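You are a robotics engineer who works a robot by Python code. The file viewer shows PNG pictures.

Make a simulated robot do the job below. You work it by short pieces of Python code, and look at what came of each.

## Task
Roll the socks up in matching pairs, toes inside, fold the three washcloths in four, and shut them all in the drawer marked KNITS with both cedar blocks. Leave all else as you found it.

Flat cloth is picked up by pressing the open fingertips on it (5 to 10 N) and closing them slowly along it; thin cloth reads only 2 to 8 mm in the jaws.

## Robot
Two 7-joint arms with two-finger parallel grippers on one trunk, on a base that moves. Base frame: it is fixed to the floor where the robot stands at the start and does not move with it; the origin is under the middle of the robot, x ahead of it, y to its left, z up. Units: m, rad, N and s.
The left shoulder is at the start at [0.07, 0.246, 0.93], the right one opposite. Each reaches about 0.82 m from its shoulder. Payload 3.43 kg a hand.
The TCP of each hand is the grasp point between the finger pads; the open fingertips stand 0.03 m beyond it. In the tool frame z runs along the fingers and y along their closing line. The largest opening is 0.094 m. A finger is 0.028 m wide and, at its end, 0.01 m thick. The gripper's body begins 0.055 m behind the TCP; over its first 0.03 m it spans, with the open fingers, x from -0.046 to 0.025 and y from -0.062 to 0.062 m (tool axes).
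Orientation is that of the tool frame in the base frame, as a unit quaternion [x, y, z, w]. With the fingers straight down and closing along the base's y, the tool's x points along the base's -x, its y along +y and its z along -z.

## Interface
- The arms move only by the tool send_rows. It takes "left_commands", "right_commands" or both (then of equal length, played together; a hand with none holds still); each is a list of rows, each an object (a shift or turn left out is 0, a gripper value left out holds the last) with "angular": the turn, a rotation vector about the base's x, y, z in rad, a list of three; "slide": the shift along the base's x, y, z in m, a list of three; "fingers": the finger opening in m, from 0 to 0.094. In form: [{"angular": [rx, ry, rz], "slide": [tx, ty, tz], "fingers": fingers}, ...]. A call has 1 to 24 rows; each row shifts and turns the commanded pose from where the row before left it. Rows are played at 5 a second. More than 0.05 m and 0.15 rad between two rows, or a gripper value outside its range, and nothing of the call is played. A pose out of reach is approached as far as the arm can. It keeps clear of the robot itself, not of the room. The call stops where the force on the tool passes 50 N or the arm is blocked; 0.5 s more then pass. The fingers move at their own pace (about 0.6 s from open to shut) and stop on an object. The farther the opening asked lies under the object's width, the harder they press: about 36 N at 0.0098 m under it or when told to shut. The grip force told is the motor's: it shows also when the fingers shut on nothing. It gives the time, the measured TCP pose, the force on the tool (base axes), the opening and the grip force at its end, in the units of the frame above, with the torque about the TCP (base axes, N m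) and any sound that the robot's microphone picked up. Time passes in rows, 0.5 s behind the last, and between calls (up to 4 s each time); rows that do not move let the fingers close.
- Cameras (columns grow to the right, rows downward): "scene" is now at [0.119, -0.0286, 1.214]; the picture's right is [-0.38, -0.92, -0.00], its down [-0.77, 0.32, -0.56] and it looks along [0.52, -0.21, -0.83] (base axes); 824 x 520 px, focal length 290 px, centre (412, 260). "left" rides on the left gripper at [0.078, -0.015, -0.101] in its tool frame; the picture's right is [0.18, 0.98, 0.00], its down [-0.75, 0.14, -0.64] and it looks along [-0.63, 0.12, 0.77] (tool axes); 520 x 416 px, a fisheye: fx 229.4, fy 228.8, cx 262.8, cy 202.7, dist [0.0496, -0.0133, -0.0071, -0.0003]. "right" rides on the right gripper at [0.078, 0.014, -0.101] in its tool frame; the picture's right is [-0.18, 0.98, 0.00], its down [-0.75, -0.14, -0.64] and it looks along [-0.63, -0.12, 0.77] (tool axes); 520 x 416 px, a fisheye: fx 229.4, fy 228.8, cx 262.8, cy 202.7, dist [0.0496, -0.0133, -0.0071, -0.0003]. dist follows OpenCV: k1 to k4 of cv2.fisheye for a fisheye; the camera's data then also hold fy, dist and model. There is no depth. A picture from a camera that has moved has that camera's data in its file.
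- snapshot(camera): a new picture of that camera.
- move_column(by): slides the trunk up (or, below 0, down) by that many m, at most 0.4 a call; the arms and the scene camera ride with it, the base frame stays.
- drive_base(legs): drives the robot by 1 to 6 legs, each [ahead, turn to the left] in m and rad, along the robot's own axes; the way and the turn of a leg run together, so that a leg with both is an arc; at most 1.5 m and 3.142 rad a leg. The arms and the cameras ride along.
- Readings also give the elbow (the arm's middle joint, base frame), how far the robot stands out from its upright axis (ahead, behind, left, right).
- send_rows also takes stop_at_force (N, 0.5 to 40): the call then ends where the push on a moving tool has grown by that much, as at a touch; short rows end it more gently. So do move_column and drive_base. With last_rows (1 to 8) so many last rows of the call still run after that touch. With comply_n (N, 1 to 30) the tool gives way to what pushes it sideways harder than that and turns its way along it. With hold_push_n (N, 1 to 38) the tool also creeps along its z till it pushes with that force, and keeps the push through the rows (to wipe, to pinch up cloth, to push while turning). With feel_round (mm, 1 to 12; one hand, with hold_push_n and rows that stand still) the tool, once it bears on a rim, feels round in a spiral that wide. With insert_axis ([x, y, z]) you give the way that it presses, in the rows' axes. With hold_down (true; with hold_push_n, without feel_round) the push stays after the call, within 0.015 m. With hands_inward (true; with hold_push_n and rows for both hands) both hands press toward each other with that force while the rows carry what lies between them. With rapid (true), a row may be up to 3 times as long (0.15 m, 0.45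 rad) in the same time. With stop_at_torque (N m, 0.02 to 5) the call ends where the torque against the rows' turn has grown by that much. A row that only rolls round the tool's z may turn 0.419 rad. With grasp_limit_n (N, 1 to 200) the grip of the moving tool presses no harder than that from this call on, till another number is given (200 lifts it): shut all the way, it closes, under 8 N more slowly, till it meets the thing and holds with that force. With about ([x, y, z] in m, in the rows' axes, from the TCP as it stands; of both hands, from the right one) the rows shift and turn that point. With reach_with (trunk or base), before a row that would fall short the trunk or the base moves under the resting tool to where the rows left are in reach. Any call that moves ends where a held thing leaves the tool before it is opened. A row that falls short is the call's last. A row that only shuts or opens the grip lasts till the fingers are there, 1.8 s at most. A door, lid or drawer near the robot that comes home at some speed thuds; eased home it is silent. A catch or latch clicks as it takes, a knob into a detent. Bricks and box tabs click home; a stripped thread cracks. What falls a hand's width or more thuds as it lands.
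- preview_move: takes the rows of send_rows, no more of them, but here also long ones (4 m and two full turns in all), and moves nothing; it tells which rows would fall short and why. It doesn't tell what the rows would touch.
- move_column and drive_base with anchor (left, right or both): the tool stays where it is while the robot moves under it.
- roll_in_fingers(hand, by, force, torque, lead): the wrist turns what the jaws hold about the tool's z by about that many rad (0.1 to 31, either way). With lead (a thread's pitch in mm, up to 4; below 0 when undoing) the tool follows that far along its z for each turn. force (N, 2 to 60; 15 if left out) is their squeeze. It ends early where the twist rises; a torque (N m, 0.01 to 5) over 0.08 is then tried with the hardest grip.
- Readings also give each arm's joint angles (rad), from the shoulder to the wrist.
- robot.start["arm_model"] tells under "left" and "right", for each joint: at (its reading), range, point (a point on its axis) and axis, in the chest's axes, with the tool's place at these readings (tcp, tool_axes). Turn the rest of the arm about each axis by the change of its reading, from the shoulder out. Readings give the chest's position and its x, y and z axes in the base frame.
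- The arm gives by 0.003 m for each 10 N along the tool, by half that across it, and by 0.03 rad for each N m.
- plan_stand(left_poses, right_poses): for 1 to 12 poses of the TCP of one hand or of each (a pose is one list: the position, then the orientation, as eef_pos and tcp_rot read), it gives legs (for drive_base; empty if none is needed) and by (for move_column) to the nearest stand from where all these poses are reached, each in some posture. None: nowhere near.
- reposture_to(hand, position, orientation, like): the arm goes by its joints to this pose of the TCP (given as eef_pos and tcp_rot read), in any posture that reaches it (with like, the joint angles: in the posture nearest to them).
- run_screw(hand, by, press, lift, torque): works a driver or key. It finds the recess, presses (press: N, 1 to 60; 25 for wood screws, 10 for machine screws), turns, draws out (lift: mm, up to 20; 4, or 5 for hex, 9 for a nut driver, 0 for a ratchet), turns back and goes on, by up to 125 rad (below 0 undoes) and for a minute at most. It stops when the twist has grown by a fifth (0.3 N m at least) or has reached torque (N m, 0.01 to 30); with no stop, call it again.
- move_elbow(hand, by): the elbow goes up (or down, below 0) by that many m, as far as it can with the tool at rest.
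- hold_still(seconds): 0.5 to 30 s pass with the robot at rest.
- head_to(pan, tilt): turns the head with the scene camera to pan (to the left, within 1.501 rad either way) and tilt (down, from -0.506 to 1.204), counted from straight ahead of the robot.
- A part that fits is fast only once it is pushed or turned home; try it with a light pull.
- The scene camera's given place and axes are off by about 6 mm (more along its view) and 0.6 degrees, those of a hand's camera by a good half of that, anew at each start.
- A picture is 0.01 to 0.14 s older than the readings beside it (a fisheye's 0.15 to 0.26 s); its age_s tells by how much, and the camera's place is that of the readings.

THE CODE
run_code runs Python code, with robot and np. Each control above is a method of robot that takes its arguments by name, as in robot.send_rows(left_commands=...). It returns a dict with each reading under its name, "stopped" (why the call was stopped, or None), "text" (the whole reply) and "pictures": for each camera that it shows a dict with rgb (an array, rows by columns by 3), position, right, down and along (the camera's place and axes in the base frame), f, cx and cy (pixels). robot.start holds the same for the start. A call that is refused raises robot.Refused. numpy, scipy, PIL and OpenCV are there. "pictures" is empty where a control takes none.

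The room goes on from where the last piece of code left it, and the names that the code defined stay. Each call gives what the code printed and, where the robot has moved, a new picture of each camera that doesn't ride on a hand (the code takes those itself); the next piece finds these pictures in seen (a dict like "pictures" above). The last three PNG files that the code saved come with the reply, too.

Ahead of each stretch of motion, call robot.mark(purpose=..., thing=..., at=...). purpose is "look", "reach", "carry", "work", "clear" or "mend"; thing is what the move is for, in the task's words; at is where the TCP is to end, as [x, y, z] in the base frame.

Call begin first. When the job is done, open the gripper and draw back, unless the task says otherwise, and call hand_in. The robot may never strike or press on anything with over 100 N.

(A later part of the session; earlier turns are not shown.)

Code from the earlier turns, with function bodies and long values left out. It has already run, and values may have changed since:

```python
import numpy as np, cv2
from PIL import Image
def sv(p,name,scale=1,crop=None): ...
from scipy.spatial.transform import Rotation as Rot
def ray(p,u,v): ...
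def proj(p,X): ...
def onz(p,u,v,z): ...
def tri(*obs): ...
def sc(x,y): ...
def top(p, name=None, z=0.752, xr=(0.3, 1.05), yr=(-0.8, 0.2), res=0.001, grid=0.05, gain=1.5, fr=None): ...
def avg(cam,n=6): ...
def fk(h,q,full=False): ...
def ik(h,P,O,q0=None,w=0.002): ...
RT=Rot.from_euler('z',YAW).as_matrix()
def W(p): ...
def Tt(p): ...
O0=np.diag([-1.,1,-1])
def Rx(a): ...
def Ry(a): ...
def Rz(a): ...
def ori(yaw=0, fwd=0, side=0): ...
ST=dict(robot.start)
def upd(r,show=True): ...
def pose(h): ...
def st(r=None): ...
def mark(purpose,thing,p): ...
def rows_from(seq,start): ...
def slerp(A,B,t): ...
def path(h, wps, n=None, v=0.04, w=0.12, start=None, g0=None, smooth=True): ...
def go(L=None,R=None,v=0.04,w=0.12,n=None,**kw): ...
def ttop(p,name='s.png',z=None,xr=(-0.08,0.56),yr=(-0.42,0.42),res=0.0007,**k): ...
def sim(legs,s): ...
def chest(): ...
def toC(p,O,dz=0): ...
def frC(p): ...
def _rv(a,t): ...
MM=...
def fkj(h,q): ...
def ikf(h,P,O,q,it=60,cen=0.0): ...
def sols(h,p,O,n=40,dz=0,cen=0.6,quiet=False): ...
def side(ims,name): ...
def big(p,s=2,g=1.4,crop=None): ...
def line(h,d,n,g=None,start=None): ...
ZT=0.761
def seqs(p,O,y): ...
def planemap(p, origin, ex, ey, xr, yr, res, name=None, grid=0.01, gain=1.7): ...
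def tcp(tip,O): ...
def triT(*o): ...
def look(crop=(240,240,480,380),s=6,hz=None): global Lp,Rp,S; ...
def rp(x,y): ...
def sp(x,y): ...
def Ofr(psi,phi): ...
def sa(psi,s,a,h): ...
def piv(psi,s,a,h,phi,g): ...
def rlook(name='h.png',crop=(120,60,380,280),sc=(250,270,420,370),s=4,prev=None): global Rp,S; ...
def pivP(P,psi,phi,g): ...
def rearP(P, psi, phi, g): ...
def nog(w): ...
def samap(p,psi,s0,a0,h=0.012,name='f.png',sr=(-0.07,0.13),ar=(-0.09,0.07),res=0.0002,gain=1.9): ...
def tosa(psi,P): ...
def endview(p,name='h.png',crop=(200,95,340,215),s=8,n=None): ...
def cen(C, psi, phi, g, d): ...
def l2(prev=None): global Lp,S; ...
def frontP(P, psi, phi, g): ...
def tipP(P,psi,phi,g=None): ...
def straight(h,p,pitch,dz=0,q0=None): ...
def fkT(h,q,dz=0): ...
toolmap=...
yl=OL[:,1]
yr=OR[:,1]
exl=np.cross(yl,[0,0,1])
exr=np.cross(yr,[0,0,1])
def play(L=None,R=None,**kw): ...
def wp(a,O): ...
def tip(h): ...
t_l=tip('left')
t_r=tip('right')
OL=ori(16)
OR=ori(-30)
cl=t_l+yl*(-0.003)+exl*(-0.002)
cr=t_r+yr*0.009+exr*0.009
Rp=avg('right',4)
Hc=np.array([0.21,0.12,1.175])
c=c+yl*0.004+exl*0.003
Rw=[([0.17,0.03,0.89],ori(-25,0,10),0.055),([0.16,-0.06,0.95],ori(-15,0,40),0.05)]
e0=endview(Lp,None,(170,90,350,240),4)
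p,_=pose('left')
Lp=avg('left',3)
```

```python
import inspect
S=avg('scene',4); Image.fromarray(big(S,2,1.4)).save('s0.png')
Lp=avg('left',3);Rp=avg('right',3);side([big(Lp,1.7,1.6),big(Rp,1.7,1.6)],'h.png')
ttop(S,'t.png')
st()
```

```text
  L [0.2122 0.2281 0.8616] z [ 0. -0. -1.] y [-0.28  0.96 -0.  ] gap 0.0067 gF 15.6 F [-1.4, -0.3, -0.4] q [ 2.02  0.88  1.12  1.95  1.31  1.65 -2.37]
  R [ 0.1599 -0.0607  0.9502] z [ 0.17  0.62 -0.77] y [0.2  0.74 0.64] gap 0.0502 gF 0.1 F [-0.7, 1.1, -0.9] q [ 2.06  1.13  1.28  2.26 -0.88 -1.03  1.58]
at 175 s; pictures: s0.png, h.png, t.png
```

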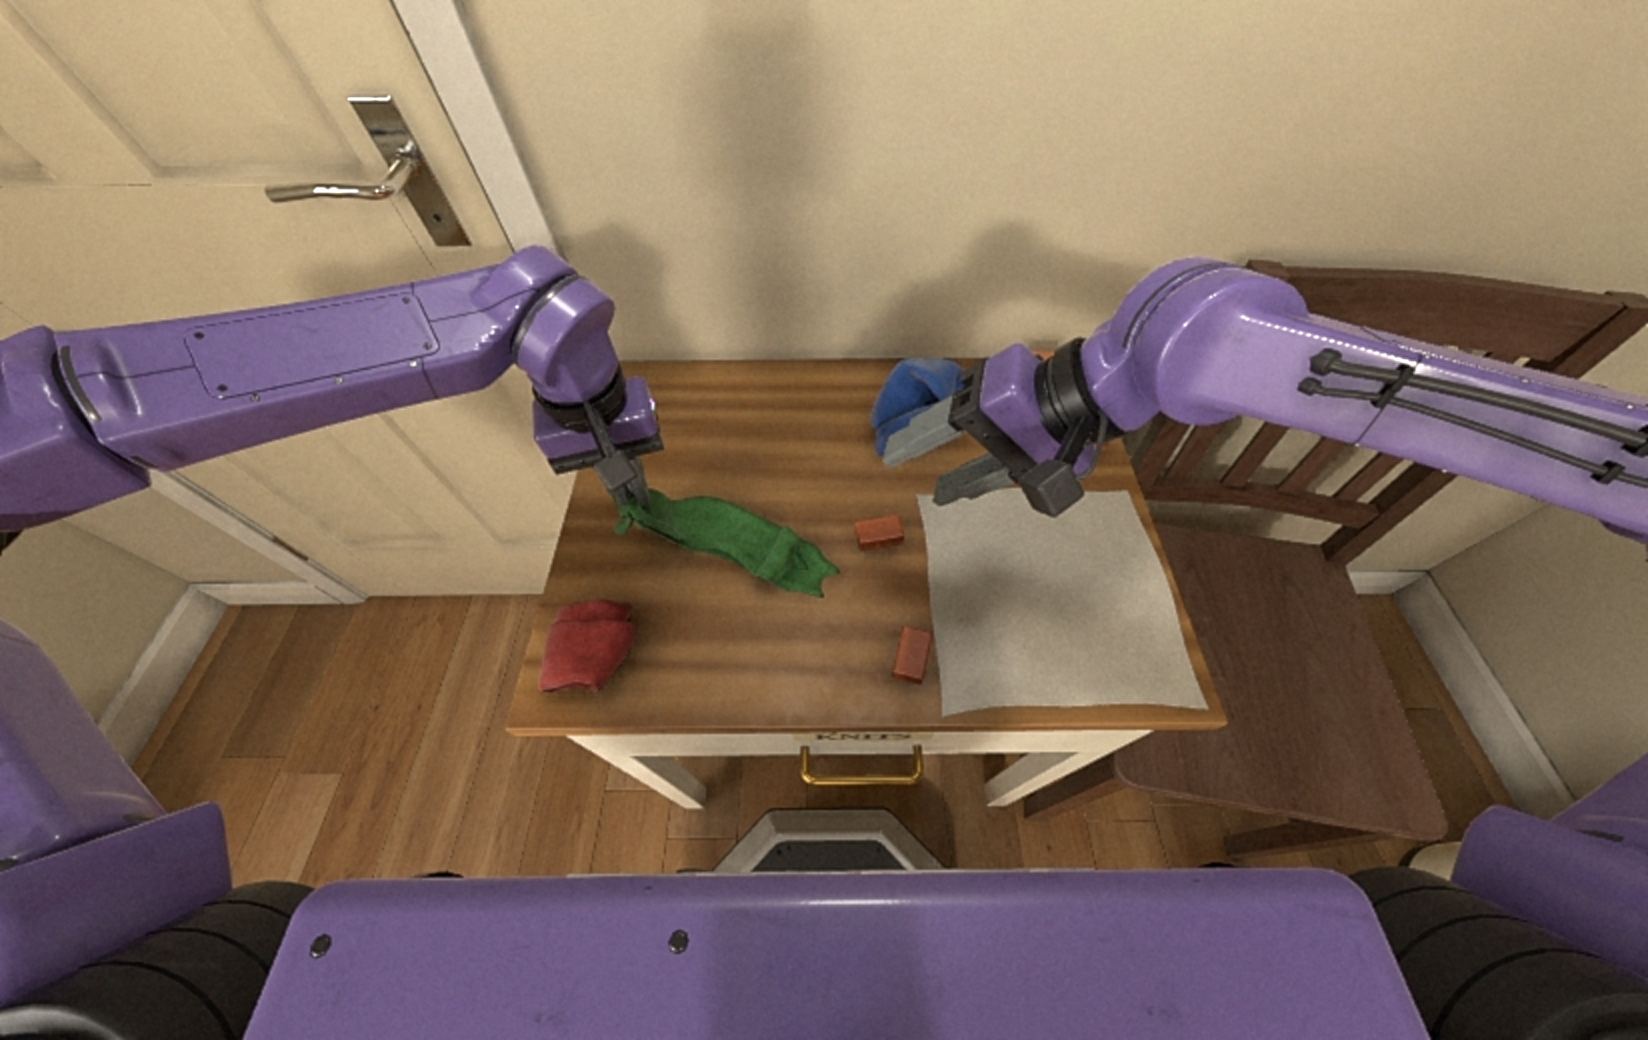

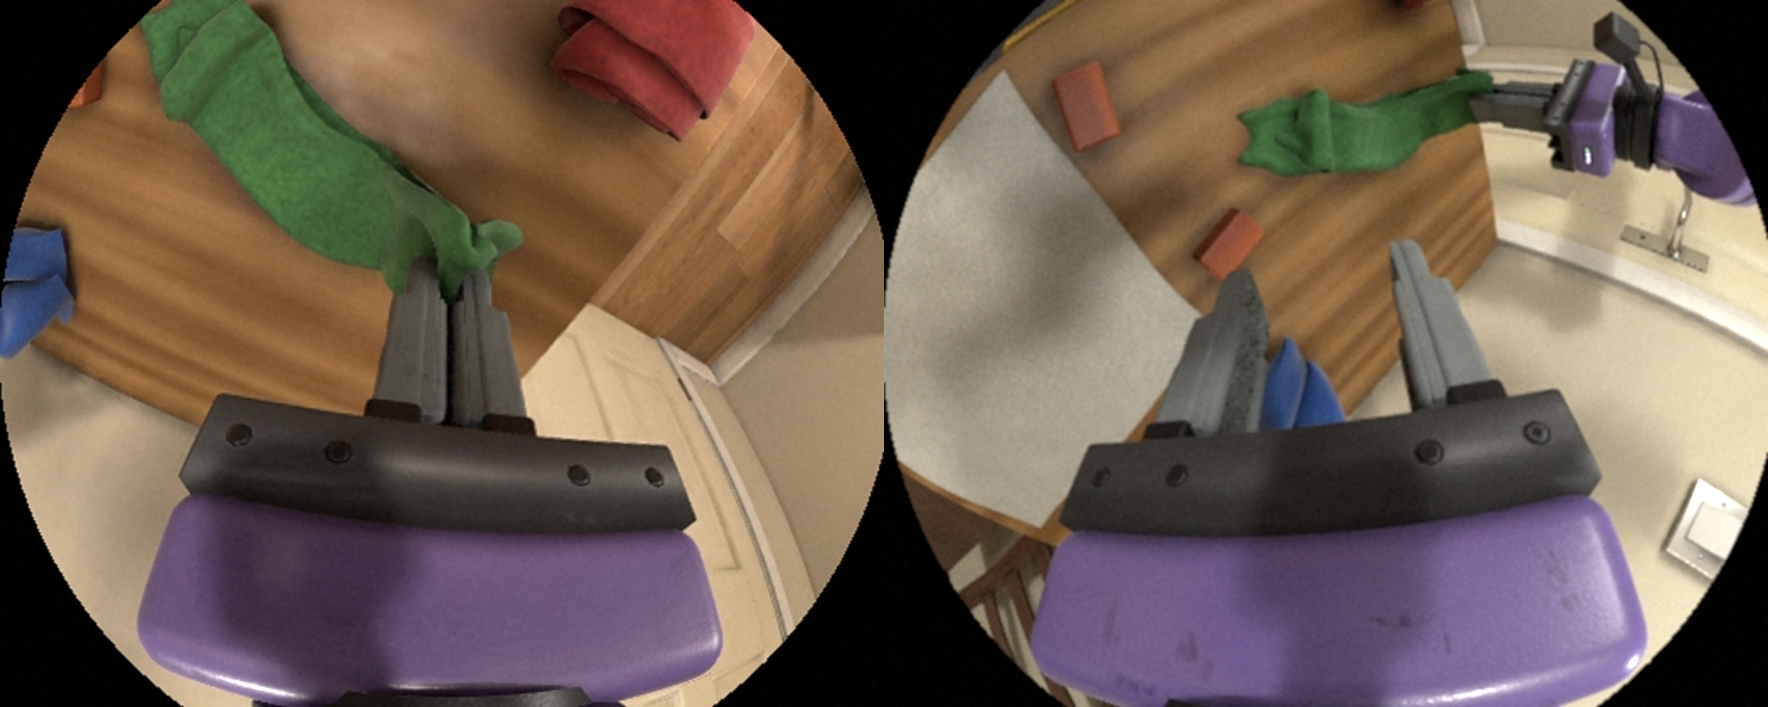

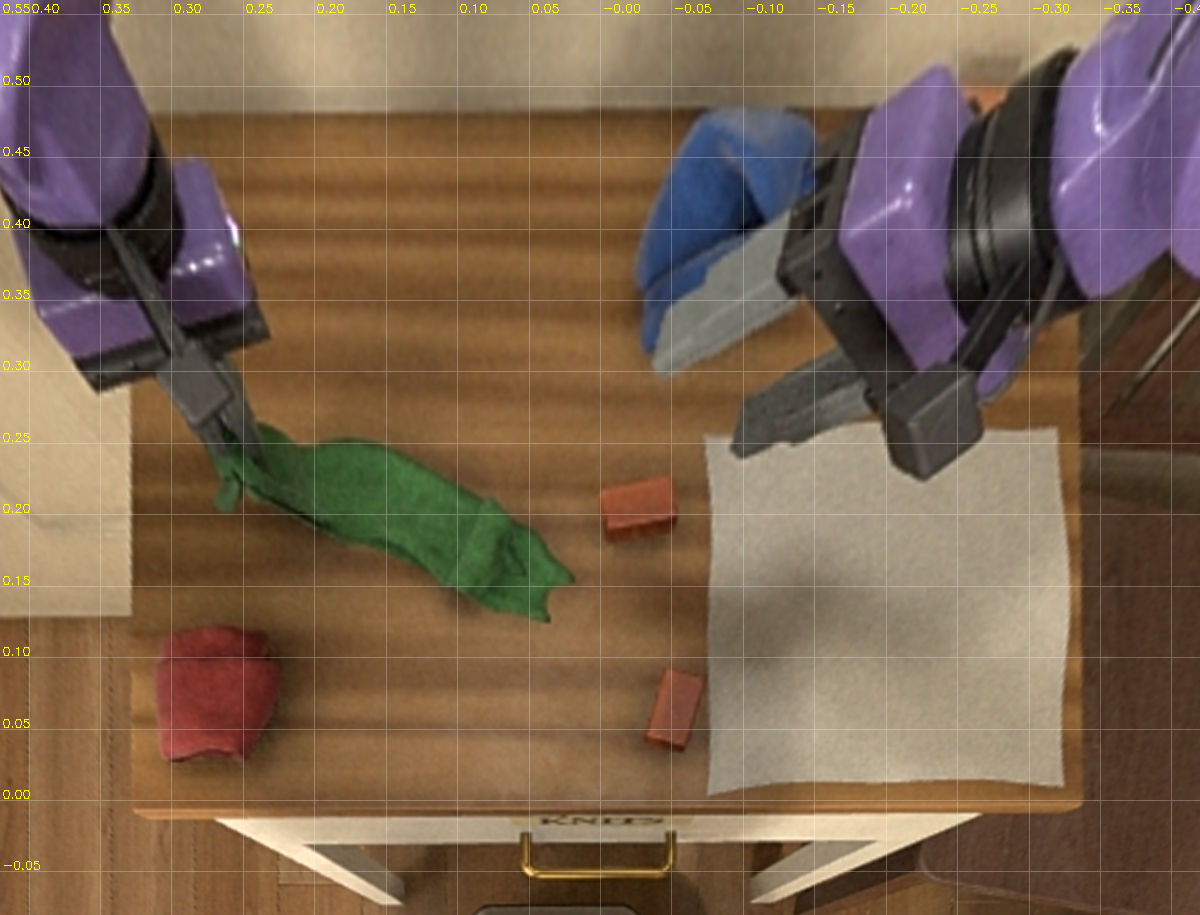

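```python
Oh=Rz(75)@Ry(-20)@Rx(-55)@O0
print(Oh.round(2), Hc)
wl=[(tcp((0.20,0.17,0.97),ori(30,0,-10)),ori(30,0,-10),None),(tcp(Hc,Oh),Oh,None)]
a=path('left',wl,v=0.035,w=0.11); print(len(a))
play(L=a,preview=True)
q=np.array(ST['left_joint angles'])
for p,O,g in a:
    q,e,ps=ikf('left',*toC(p,O),q,40,0.2); print(p.round(3),q.round(2),round(e,4),frC(ps[3]).round(2))
```

```text
[[-0.24 -0.48  0.84]
 [-0.91  0.42 -0.02]
 [-0.34 -0.77 -0.54]] [0.21  0.12  1.175]
15
every row is in reach
[0.211 0.222 0.878] [ 2.06  0.88  1.13  1.95  1.34  1.66 -2.34] 0.0 [0.   0.49 1.11]
[0.207 0.21  0.909] [ 2.1   0.88  1.17  1.96  1.38  1.69 -2.29] 0.0 [-0.    0.49  1.12]
[0.204 0.197 0.941] [ 2.14  0.87  1.22  1.96  1.42  1.72 -2.23] 0.0 [-0.    0.48  1.13]
[0.2   0.185 0.973] [ 2.17  0.86  1.28  1.94  1.45  1.75 -2.17] 0.0 [-0.01  0.48  1.14]
[0.197 0.174 1.003] [ 2.19  0.85  1.34  1.94  1.47  1.77 -2.1 ] 0.0 [-0.01  0.48  1.15]
[0.196 0.168 1.023] [ 2.21  0.87  1.39  1.97  1.43  1.75 -1.99] 0.0 [-0.01  0.48  1.15]
[0.195 0.162 1.043] [ 2.23  0.87  1.43  2.01  1.38  1.74 -1.88] 0.0 [-0.02  0.48  1.15]
[0.193 0.157 1.062] [ 2.25  0.87  1.47  2.03  1.32  1.74 -1.78] 0.0 [-0.02  0.48  1.16]
[0.192 0.151 1.082] [ 2.27  0.87  1.52  2.06  1.26  1.74 -1.68] 0.0 [-0.02  0.48  1.16]
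[0.191 0.146 1.102] [ 2.29  0.85  1.55  2.07  1.19  1.75 -1.59] 0.0 [-0.02  0.48  1.17]
[0.189 0.14  1.122] [ 2.31  0.83  1.58  2.08  1.12  1.78 -1.5 ] 0.0 [-0.02  0.47  1.18]
[0.188 0.135 1.142] [ 2.33  0.8   1.61  2.09  1.04  1.81 -1.42] 0.0 [-0.02  0.47  1.18]
[0.187 0.129 1.161] [ 2.36  0.77  1.63  2.08  0.95  1.85 -1.35] 0.0 [-0.02  0.46  1.19]
[0.185 0.123 1.181] [ 2.38  0.73  1.64  2.08  0.86  1.9  -1.29] 0.0 [-0.02  0.45  1.2 ]
[0.185 0.121 1.191] [ 2.39  0.7   1.65  2.07  0.81  1.93 -1.27] 0.0 [-0.02  0.45  1.21]
at 175 s; pictures: scene
```

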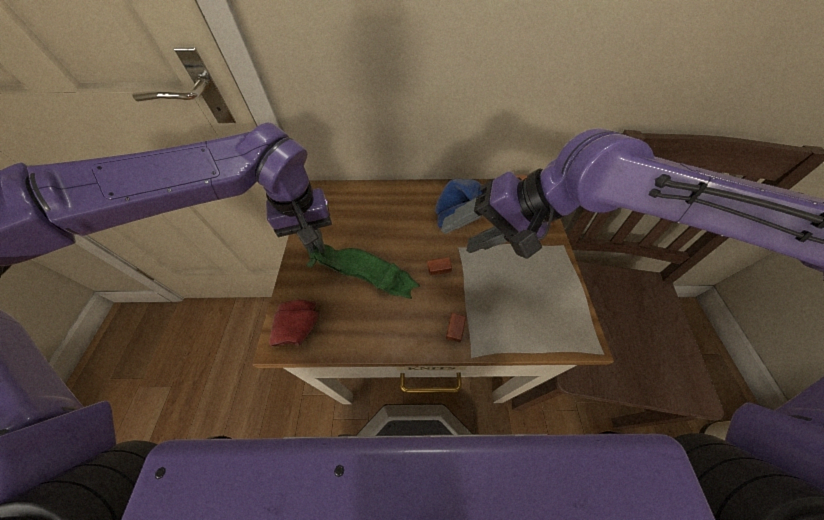

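```python
mark('carry','green socks',tcp(Hc,Oh))
play(L=a)
robot.hold_still(seconds=1.0)
look(crop=(250,100,520,380),s=4)
```

```text
["left joints allow a turn about the tool's z of: [1.92, -5.061]"]
  L [0.1851 0.1201 1.1917] z [ 0.84 -0.02 -0.54] y [-0.48  0.42 -0.77] gap 0.0064 gF 14.5 F [-2.0, 0.6, -0.1] q [ 2.57  0.7   1.48  2.07  0.97  1.77 -1.18]
  R [ 0.1599 -0.0608  0.9501] z [ 0.17  0.62 -0.77] y [0.2  0.74 0.64] gap 0.0502 gF 0.0 F [-0.5, 1.1, -0.8] q [ 2.06  1.13  1.28  2.26 -0.88 -1.03  1.58]
at 180 s; pictures: scene, h.png, s.png
```

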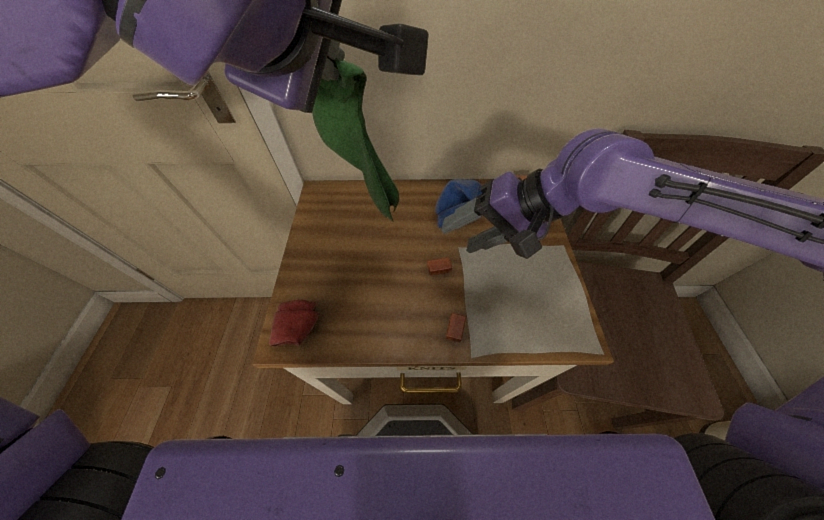

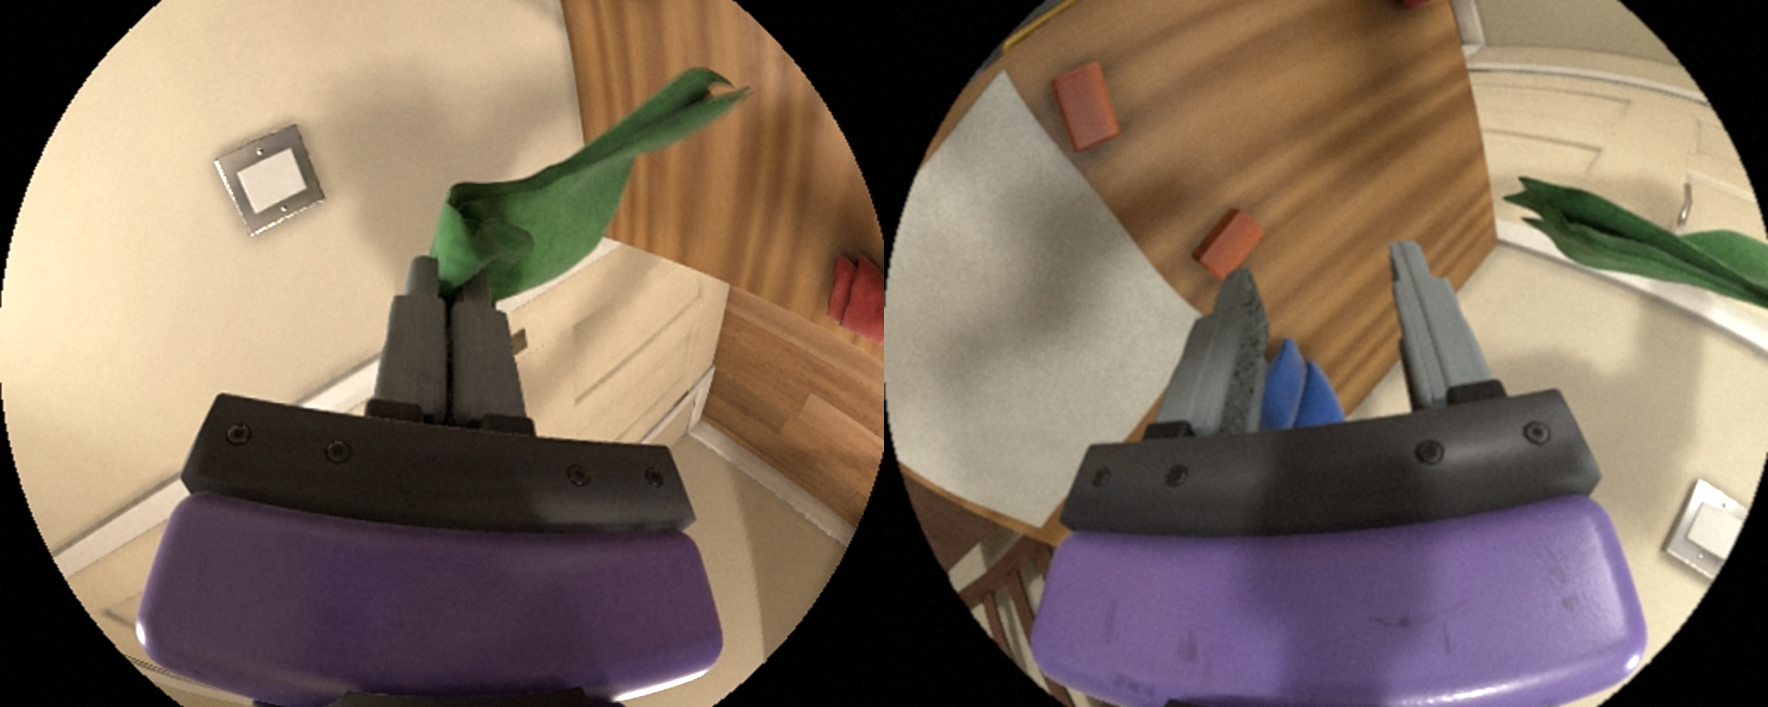

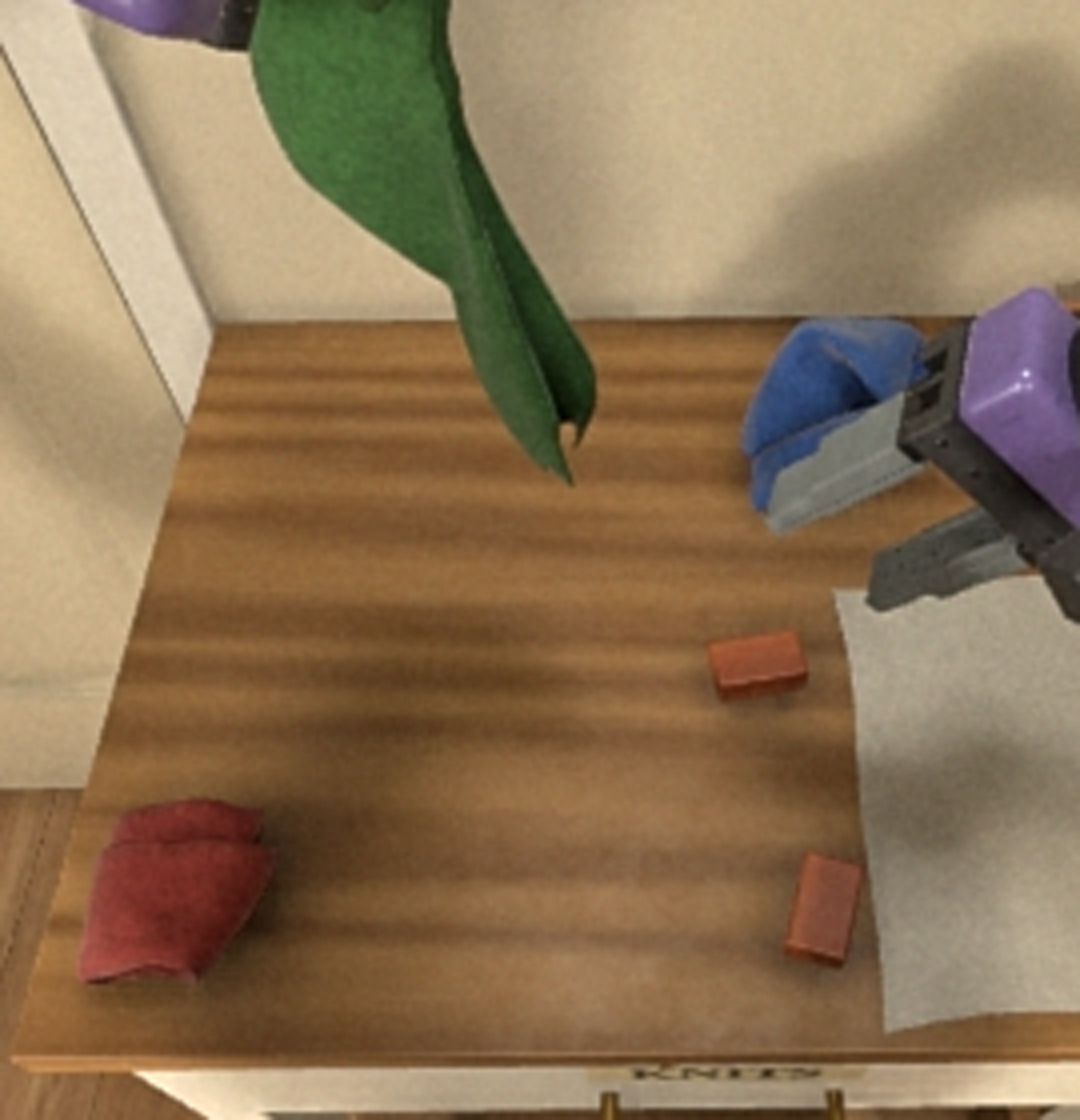

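```python
S=avg('scene',8);Lp=avg('left',6);Rp=avg('right',6)
def gam(p,crop,s,gm=0.6,top=150):
    im=big(p,s,1.0,crop).astype(float); return (255*np.clip(im/top,0,1)**gm).astype(np.uint8)
Image.fromarray(gam(S,(300,40,420,230),6)).save('s.png')
side([gam(Lp,(240,20,460,200),5,0.7,200)],'l.png')
side([gam(Rp,(350,80,520,200),7,0.6,170)],'r.png')
```

```text
at 180 s; pictures: s.png, l.png, r.png
```

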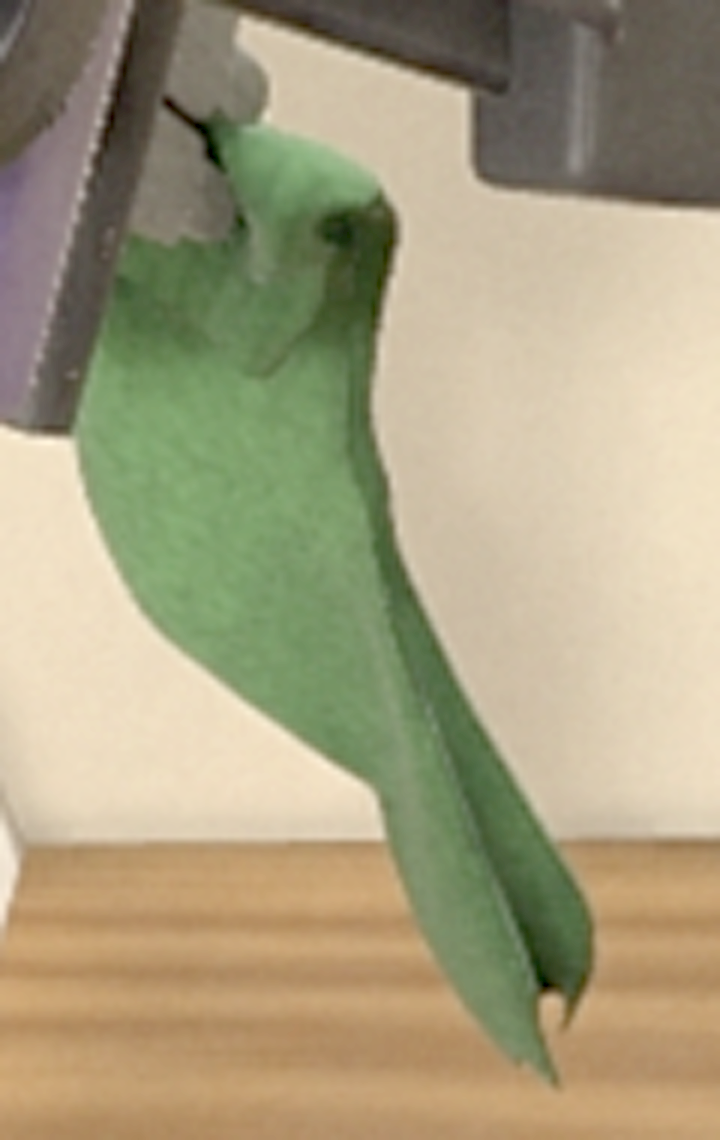

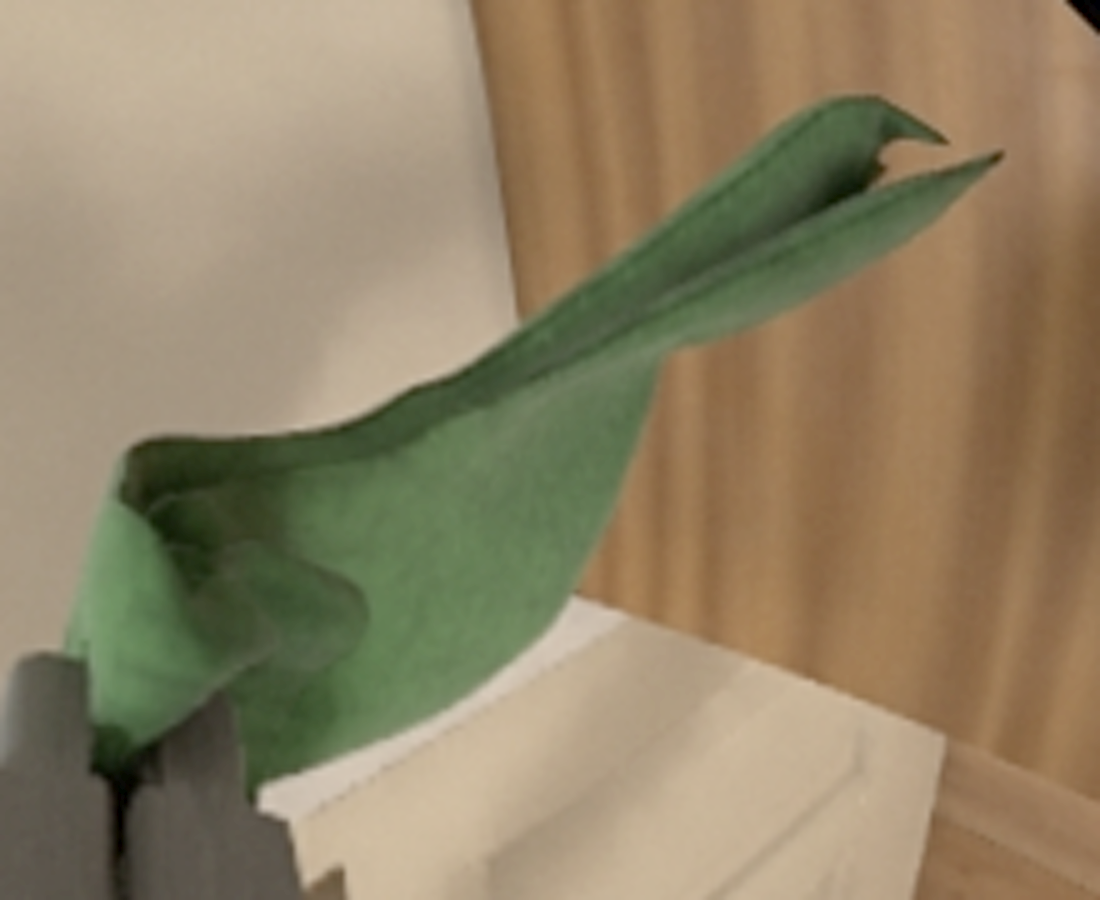

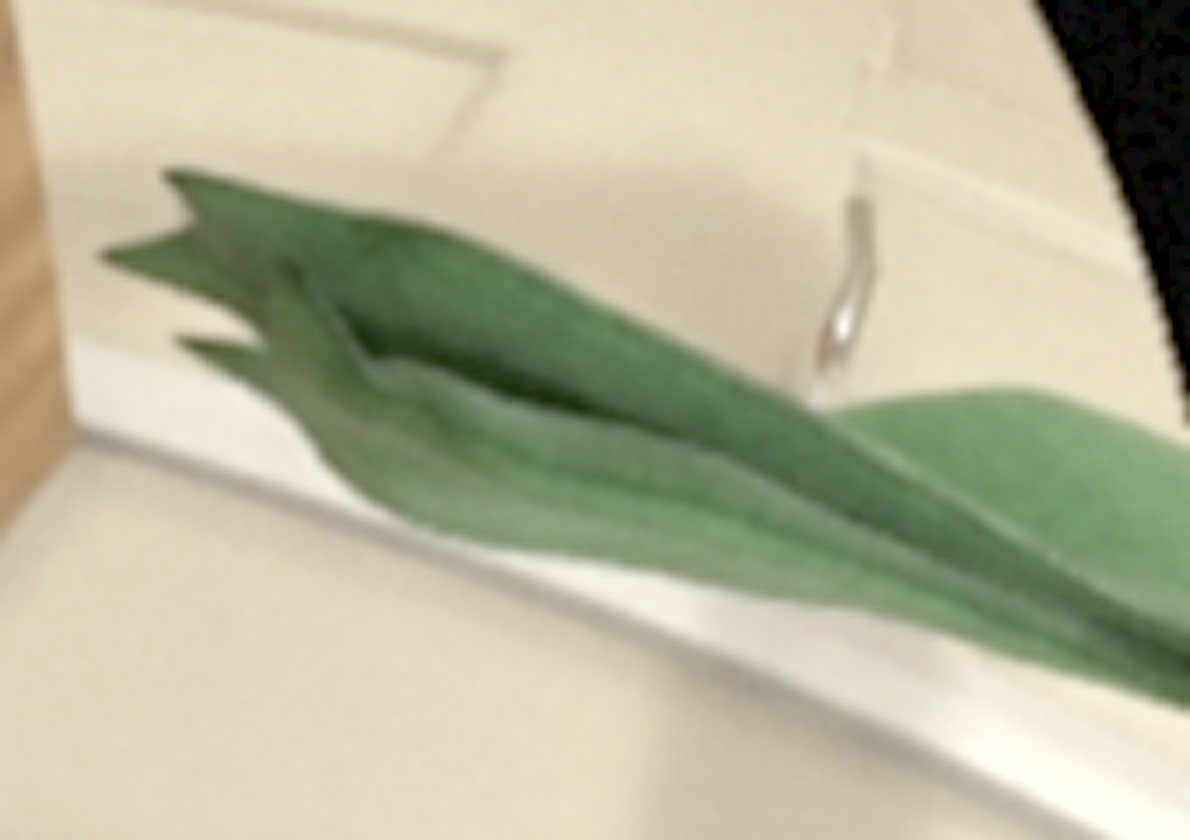

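```python
Sp={'a':(392.4,220.4),'b':(386.3,216.3),'c':(393.8,210.8)}
Lq={'a':(440,50.2),'c':(429,48),'d':(416.6,53.2)}
Rq={'1':(373.6,104.7),'2':(364.2,116.5),'3':(375,128.5),'4':(390,116.5)}
for k,s in Sp.items():
    for j,r_ in Rq.items(): print('S',k,'R',j,triT((S,*s),(Rp,*r_)))
for k,s in Lq.items():
    for j,r_ in Rq.items(): print('L',k,'R',j,triT((Lp,*s),(Rp,*r_)))
print(triT((S,*Sp['a']),(Lp,*Lq['a'])),triT((S,*Sp['c']),(Lp,*Lq['c'])))
print(Tt(Rp['position']),Tt(Lp['position']),Tt(S['position']))
```

```text
S a R 1 (array([0.1762, 0.0653, 0.9505]), [0.0017, 0.0017])
S a R 2 (array([0.1896, 0.066 , 0.9381]), [0.0039, 0.0039])
S a R 3 (array([0.1907, 0.0631, 0.947 ]), [0.0108, 0.0108])
S a R 4 (array([0.1751, 0.0623, 0.963 ]), [0.0092, 0.0092])
S b R 1 (array([0.186 , 0.0764, 0.9457]), [0.0008, 0.0008])
S b R 2 (array([0.201 , 0.0777, 0.932 ]), [0.0015, 0.0015])
S b R 3 (array([0.2025, 0.0748, 0.9412]), [0.009, 0.009])
S b R 4 (array([0.185 , 0.0733, 0.9588]), [0.0073, 0.0073])
S c R 1 (array([0.182 , 0.0639, 0.9557]), [0.0061, 0.0061])
S c R 2 (array([0.196, 0.065, 0.943]), [0.0042, 0.0042])
S c R 3 (array([0.1988, 0.0632, 0.9503]), [0.0029, 0.0029])
S c R 4 (array([0.1822, 0.0621, 0.9667]), [0.0016, 0.0016])
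L a R 1 (array([0.1798, 0.0677, 0.95  ]), [0.0003, 0.0003])
L a R 2 (array([0.1876, 0.066 , 0.9403]), [0.0047, 0.0047])
L a R 3 (array([0.1877, 0.0619, 0.9533]), [0.0099, 0.0099])
L a R 4 (array([0.1791, 0.0639, 0.9667]), [0.0048, 0.0048])
L c R 1 (array([0.1878, 0.0692, 0.9496]), [0.0063, 0.0063])
L c R 2 (array([0.1966, 0.0681, 0.9387]), [0.0014, 0.0014])
L c R 3 (array([0.197 , 0.0644, 0.9513]), [0.0043, 0.0043])
L c R 4 (array([0.187 , 0.0658, 0.9659]), [0.0007, 0.0007])
L d R 1 (array([0.2005, 0.0793, 0.945 ]), [0.0117, 0.0117])
L d R 2 (array([0.2114, 0.0791, 0.9321]), [0.0066, 0.0066])
L d R 3 (array([0.2118, 0.0752, 0.9452]), [0.0003, 0.0003])
L d R 4 (array([0.1996, 0.0756, 0.962 ]), [0.0053, 0.0053])
(array([0.1837, 0.0674, 0.9394]), [0.001, 0.001]) (array([0.1924, 0.065 , 0.9533]), [0.0014, 0.0014])
[ 0.07101221 -0.09096415  1.0369    ] [0.08804335 0.04592438 1.2305    ] [-0.13330611  0.03416521  1.3116    ]
at 180 s; pictures: none, as the robot has not moved
```

```python
print(MM['right']['lo'],MM['right']['hi'])
def Ow(az,pitch,roll=0):
    # fingers along azimuth az (deg from +u), pitched down; camera up at roll 0
    z=np.array([np.cos(np.radians(az))*np.cos(np.radians(pitch)),np.sin(np.radians(az))*np.cos(np.radians(pitch)),-np.sin(np.radians(pitch))])
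    x=np.array([0,0,1.])-z*z[2]; x/=np.linalg.norm(x); y=np.cross(z,x)
    return np.c_[x,y,z]@Rz(roll)
C=np.array([0.196,0.079,0.968])
for az in (30,45,60,75):
    O=Ow(az,22); p=C+0.01*O[:,2]
    print(az); sols('right',p,O,n=30)
O=Ow(35,22); print('pre'); s=sols('right',C-0.08*O[:,2],O,n=30)
```

```text
[-1.15192 -0.40143 -2.56563  0.03491 -2.86234 -2.86234 -3.00197] [2.96706 2.56563 2.56563 2.51327 2.86234 2.86234 3.00197]
30
    [ 2.03  0.49  1.23  2.28 -2.28 -1.27 -1.03] elbow [ 0.06 -0.32  1.14]
    [1.74 0.55 1.46 2.28 0.06 1.4  1.14] elbow [ 0.07 -0.34  1.07]
45
    [ 1.49  0.69  1.66  2.28 -2.32 -1.06 -1.71] elbow [ 0.06 -0.37  1.01]
    [1.75 0.68 1.44 2.28 0.26 0.96 1.1 ] elbow [ 0.05 -0.37  1.07]
    [ 2.96 -0.24  0.54  2.28 -0.59  0.77 -3.  ] elbow [-0.11 -0.13  1.3 ]
60
    [ 1.64  0.77  1.52  2.22 -2.17 -0.61 -2.11] elbow [ 0.04 -0.39  1.04]
    [ 2.63  0.24  0.61  2.22  2.54 -0.51  0.14] elbow [-0.03 -0.26  1.27]
    [2.27 0.59 0.93 2.22 0.03 0.33 1.87] elbow [ 0.02 -0.35  1.18]
    [1.78 0.76 1.39 2.22 0.62 0.53 0.88] elbow [ 0.04 -0.39  1.07]
    [ 2.8  -0.04  0.47  2.22 -1.07  0.76 -2.95] elbow [-0.07 -0.19  1.29]
75
    [ 2.24  0.61  0.9   2.1  -2.16  0.12 -2.27] elbow [ 0.02 -0.36  1.17]
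    [ 2.14  0.67  1.01  2.1  -0.02 -0.07  1.9 ] elbow [ 0.03 -0.37  1.15]
    [ 2.2   0.64  0.95  2.1   0.7  -0.09  1.23] elbow [ 0.02 -0.37  1.16]
    [ 2.37  0.52  0.77  2.1   1.45 -0.26  0.69] elbow [ 0.01 -0.34  1.2 ]
    [ 1.82  0.77  1.34  2.1   1.66  0.28 -0.11] elbow [ 0.04 -0.39  1.08]
    [-1.01  2.47 -2.12  2.1  -0.12 -0.07  2.  ] elbow [ 0.03 -0.37  1.14]
    [ 1.38  0.77  1.79  2.1  -1.49 -0.61 -3.  ] elbow [ 0.04 -0.39  0.99]
pre
at 180 s; pictures: none, as the robot has not moved
```

```python
q=np.array(ST['left_joint angles'])
for dy in (15,25,35,45):
  for H2 in ([0.23,0.14,1.175],[0.25,0.16,1.175],[0.25,0.19,1.175]):
    O=Rz(dy)@Oh; qq,e,ps=ikf('left',*toC(tcp(H2,O),O),q,80,0.3); print(dy,H2,qq.round(2),round(e,4),frC(ps[3]).round(2),frC(ps[5]).round(2))
for az in (45,55,65):
  for Cc in ([0.24,0.10,0.968],[0.25,0.13,0.968]):
    O=Ow(az,22)
    for back in (-0.08,0.01):
        qq,e,ps=ikf('right',*toC(np.array(Cc)+back*O[:,2],O),[2.0,0.7,1.1,2.1,-2.0,-0.5,-2.5],80,0.0); print(az,Cc,back,qq.round(2),round(e,4))
```

```text
15 [0.23, 0.14, 1.175] [ 2.46  0.59  1.53  1.96  0.69  2.11 -1.21] 0.0 [-0.02  0.42  1.23] [0.05 0.1  1.29]
15 [0.25, 0.16, 1.175] [ 2.43  0.65  1.51  1.94  0.68  2.06 -1.25] 0.0 [-0.02  0.43  1.22] [0.07 0.12 1.29]
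15 [0.25, 0.19, 1.175] [ 2.42  0.74  1.52  1.99  0.66  2.06 -1.3 ] 0.0 [-0.03  0.45  1.2 ] [0.07 0.15 1.29]
25 [0.23, 0.14, 1.175] [ 2.53  0.48  1.43  1.87  0.68  2.22 -1.15] 0.0 [-0.03  0.39  1.25] [0.06 0.07 1.29]
25 [0.25, 0.16, 1.175] [ 2.5   0.53  1.42  1.86  0.65  2.18 -1.18] 0.0 [-0.02  0.4   1.24] [0.08 0.09 1.29]
25 [0.25, 0.19, 1.175] [ 2.49  0.63  1.42  1.92  0.62  2.18 -1.23] 0.0 [-0.03  0.43  1.23] [0.08 0.12 1.29]
35 [0.23, 0.14, 1.175] [ 2.6   0.36  1.33  1.76  0.71  2.31 -1.1 ] 0.0 [-0.03  0.35  1.27] [0.08 0.04 1.29]
35 [0.25, 0.16, 1.175] [ 2.57  0.4   1.31  1.76  0.67  2.27 -1.13] 0.0 [-0.03  0.37  1.26] [0.1  0.06 1.29]
35 [0.25, 0.19, 1.175] [ 2.57  0.5   1.31  1.82  0.63  2.28 -1.16] 0.0 [-0.03  0.39  1.25] [0.1  0.09 1.29]
45 [0.23, 0.14, 1.175] [ 2.66  0.23  1.21  1.64  0.77  2.37 -1.07] 0.0 [-0.04  0.32  1.28] [0.1  0.01 1.29]
45 [0.25, 0.16, 1.175] [ 2.63  0.27  1.19  1.64  0.73  2.34 -1.08] 0.0 [-0.04  0.33  1.27] [0.12 0.03 1.29]
45 [0.25, 0.19, 1.175] [ 2.63  0.37  1.19  1.71  0.69  2.34 -1.11] 0.0 [-0.04  0.36  1.27] [0.12 0.06 1.29]
45 [0.24, 0.1, 0.968] -0.08 [ 1.88  0.84  1.43  2.39 -2.22 -0.9  -1.62] 0.0
45 [0.24, 0.1, 0.968] 0.01 [ 1.71  0.59  1.46  2.1  -2.35 -0.88 -1.64] 0.0
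45 [0.25, 0.13, 0.968] -0.08 [ 1.85  0.72  1.46  2.31 -2.23 -0.95 -1.58] 0.0
45 [0.25, 0.13, 0.968] 0.01 [ 1.69  0.48  1.48  2.   -2.35 -0.89 -1.64] 0.0
55 [0.24, 0.1, 0.968] -0.08 [ 1.95  0.92  1.34  2.32 -2.11 -0.56 -2.  ] 0.0
55 [0.24, 0.1, 0.968] 0.01 [ 1.74  0.63  1.42  2.06 -2.27 -0.59 -1.92] 0.0
55 [0.25, 0.13, 0.968] -0.08 [ 1.9   0.8   1.38  2.25 -2.15 -0.6  -1.92] 0.0
55 [0.25, 0.13, 0.968] 0.01 [ 1.73  0.52  1.44  1.96 -2.27 -0.61 -1.91] 0.0001
65 [0.24, 0.1, 0.968] -0.08 [ 2.17  0.9   1.08  2.22 -1.54 -0.21 -2.76] 0.0001
65 [0.24, 0.1, 0.968] 0.01 [ 1.86  0.64  1.3   1.99 -1.99 -0.3  -2.35] 0.0001
65 [0.25, 0.13, 0.968] -0.08 [ 2.08  0.8   1.17  2.14 -1.74 -0.24 -2.53] 0.0
65 [0.25, 0.13, 0.968] 0.01 [ 1.83  0.53  1.33  1.9  -2.01 -0.32 -2.31] 0.0
at 180 s; pictures: none, as the robot has not moved
```

```python
H2=np.array([0.24,0.16,1.175]); Oh2=Rz(25)@Oh
C=H2+Rz(25)@(np.array([0.196,0.079,0.968])-Hc); print(C)
Og=Ow(56,22); pre=C-0.085*Og[:,2]
qpre,e,ps=ikf('right',*toC(pre,Og),[2.0,0.85,1.25,2.28,-2.0,-0.55,-2.1],80,0.0); print(qpre.round(2),e)
q0=np.array(ST['right_joint angles'])
for t in np.linspace(0,1,8):
    p,O,ps=fkT('right',q0+(qpre-q0)*t); print((p+0.03*O[:,2]).round(3),'cam',(p+O@[0.078,0.014,-0.101]).round(3))
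def repo(h,p,O,like,show=True):
    r=robot.reposture_to(hand=h,position=[float(x) for x in W(p)],orientation=[float(x) for x in Rot.from_matrix(RT@O).as_quat()],like=[float(x) for x in like])
    return upd(r,show)
mark('carry','green socks',tcp(H2,Oh2))
go(L=[(tcp(H2,Oh2),Oh2,None)],v=0.025,w=0.09)
mark('reach','toes of the green socks',pre)
repo('right',pre,Og,qpre)
look(crop=(250,60,560,380),s=3)
```

```text
[0.24463904 0.11692473 0.968     ]
[ 1.96  0.87  1.33  2.29 -2.12 -0.54 -1.99] 7.220996879046271e-05
[ 0.165 -0.042  0.927] cam [ 0.07  -0.092  1.036]
[ 0.185 -0.033  0.928] cam [ 0.075 -0.113  0.998]
[ 0.201 -0.022  0.932] cam [ 0.106 -0.135  0.973]
[ 0.214 -0.007  0.94 ] cam [ 0.154 -0.144  0.972]
[0.223 0.011 0.951] cam [ 0.199 -0.133  0.998]
[0.226 0.03  0.963] cam [ 0.223 -0.102  1.041]
[0.224 0.052 0.976] cam [ 0.215 -0.056  1.084]
[0.216 0.075 0.989] cam [ 0.176 -0.01   1.11 ]
["left joints allow a turn about the tool's z of: [2.094, -4.712]"]
  L [0.2165 0.1501 1.1907] z [ 0.77  0.33 -0.54] y [-0.62  0.18 -0.77] gap 0.0064 gF 15.0 F [-2.2, -0.7, 1.0] q [ 2.66  0.51  1.27  1.89  0.87  2.02 -1.07]
  R [ 0.1598 -0.0606  0.9502] z [ 0.17  0.62 -0.77] y [0.2  0.74 0.64] gap 0.0502 gF 0.1 F [-0.7, 1.2, -0.7] q [ 2.06  1.13  1.28  2.26 -0.88 -1.03  1.58]
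  L [0.2169 0.1501 1.1908] z [ 0.77  0.33 -0.54] y [-0.62  0.18 -0.77] gap 0.0064 gF 14.6 F [-2.2, -0.5, 0.8] q [ 2.66  0.51  1.27  1.88  0.87  2.02 -1.07]
  R [0.2004 0.0515 0.9998] z [ 0.52  0.77 -0.38] y [ 0.83 -0.56 -0.  ] gap 0.0502 gF 0.1 F [-0.2, 0.9, -0.6] q [ 2.01  0.86  1.28  2.29 -2.14 -0.52 -1.96]
at 186 s; pictures: scene, h.png, s.png
```

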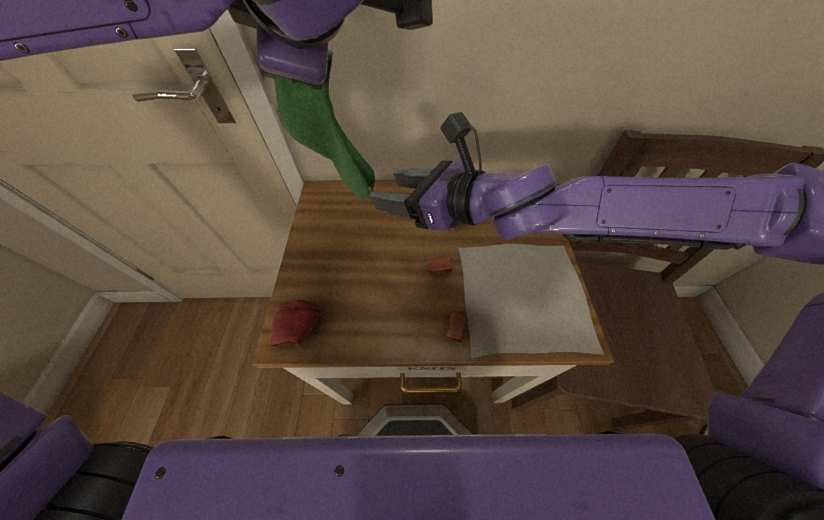

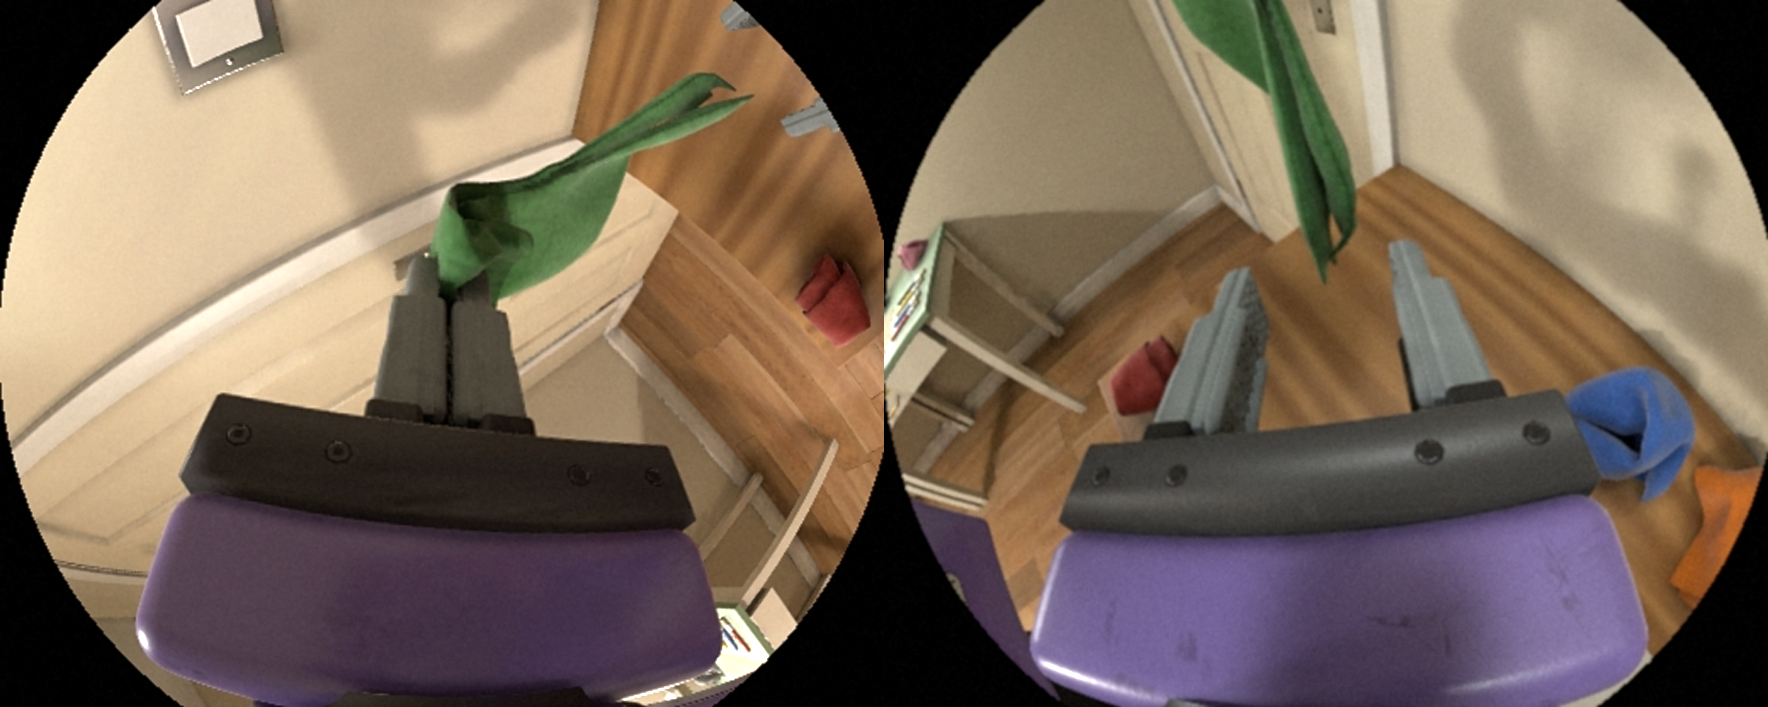

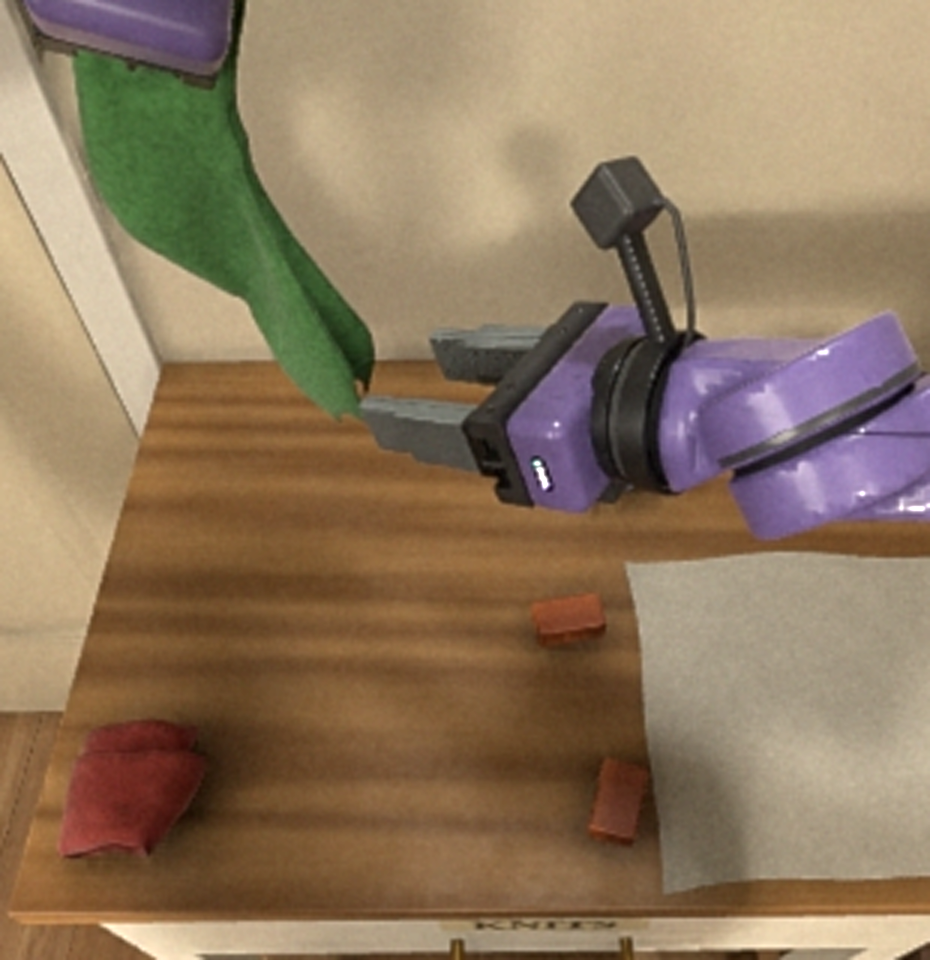

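```python
S=avg('scene',8);Rp=avg('right',6);Lp=avg('left',6)
side([gam(Rp,(220,60,310,190),8,0.6,170),gam(Lp,(350,30,460,110),8,0.6,170)],'h.png')
Image.fromarray(gam(S,(310,120,400,215),10)).save('s.png')
```

```text
at 186 s; pictures: h.png, s.png
```

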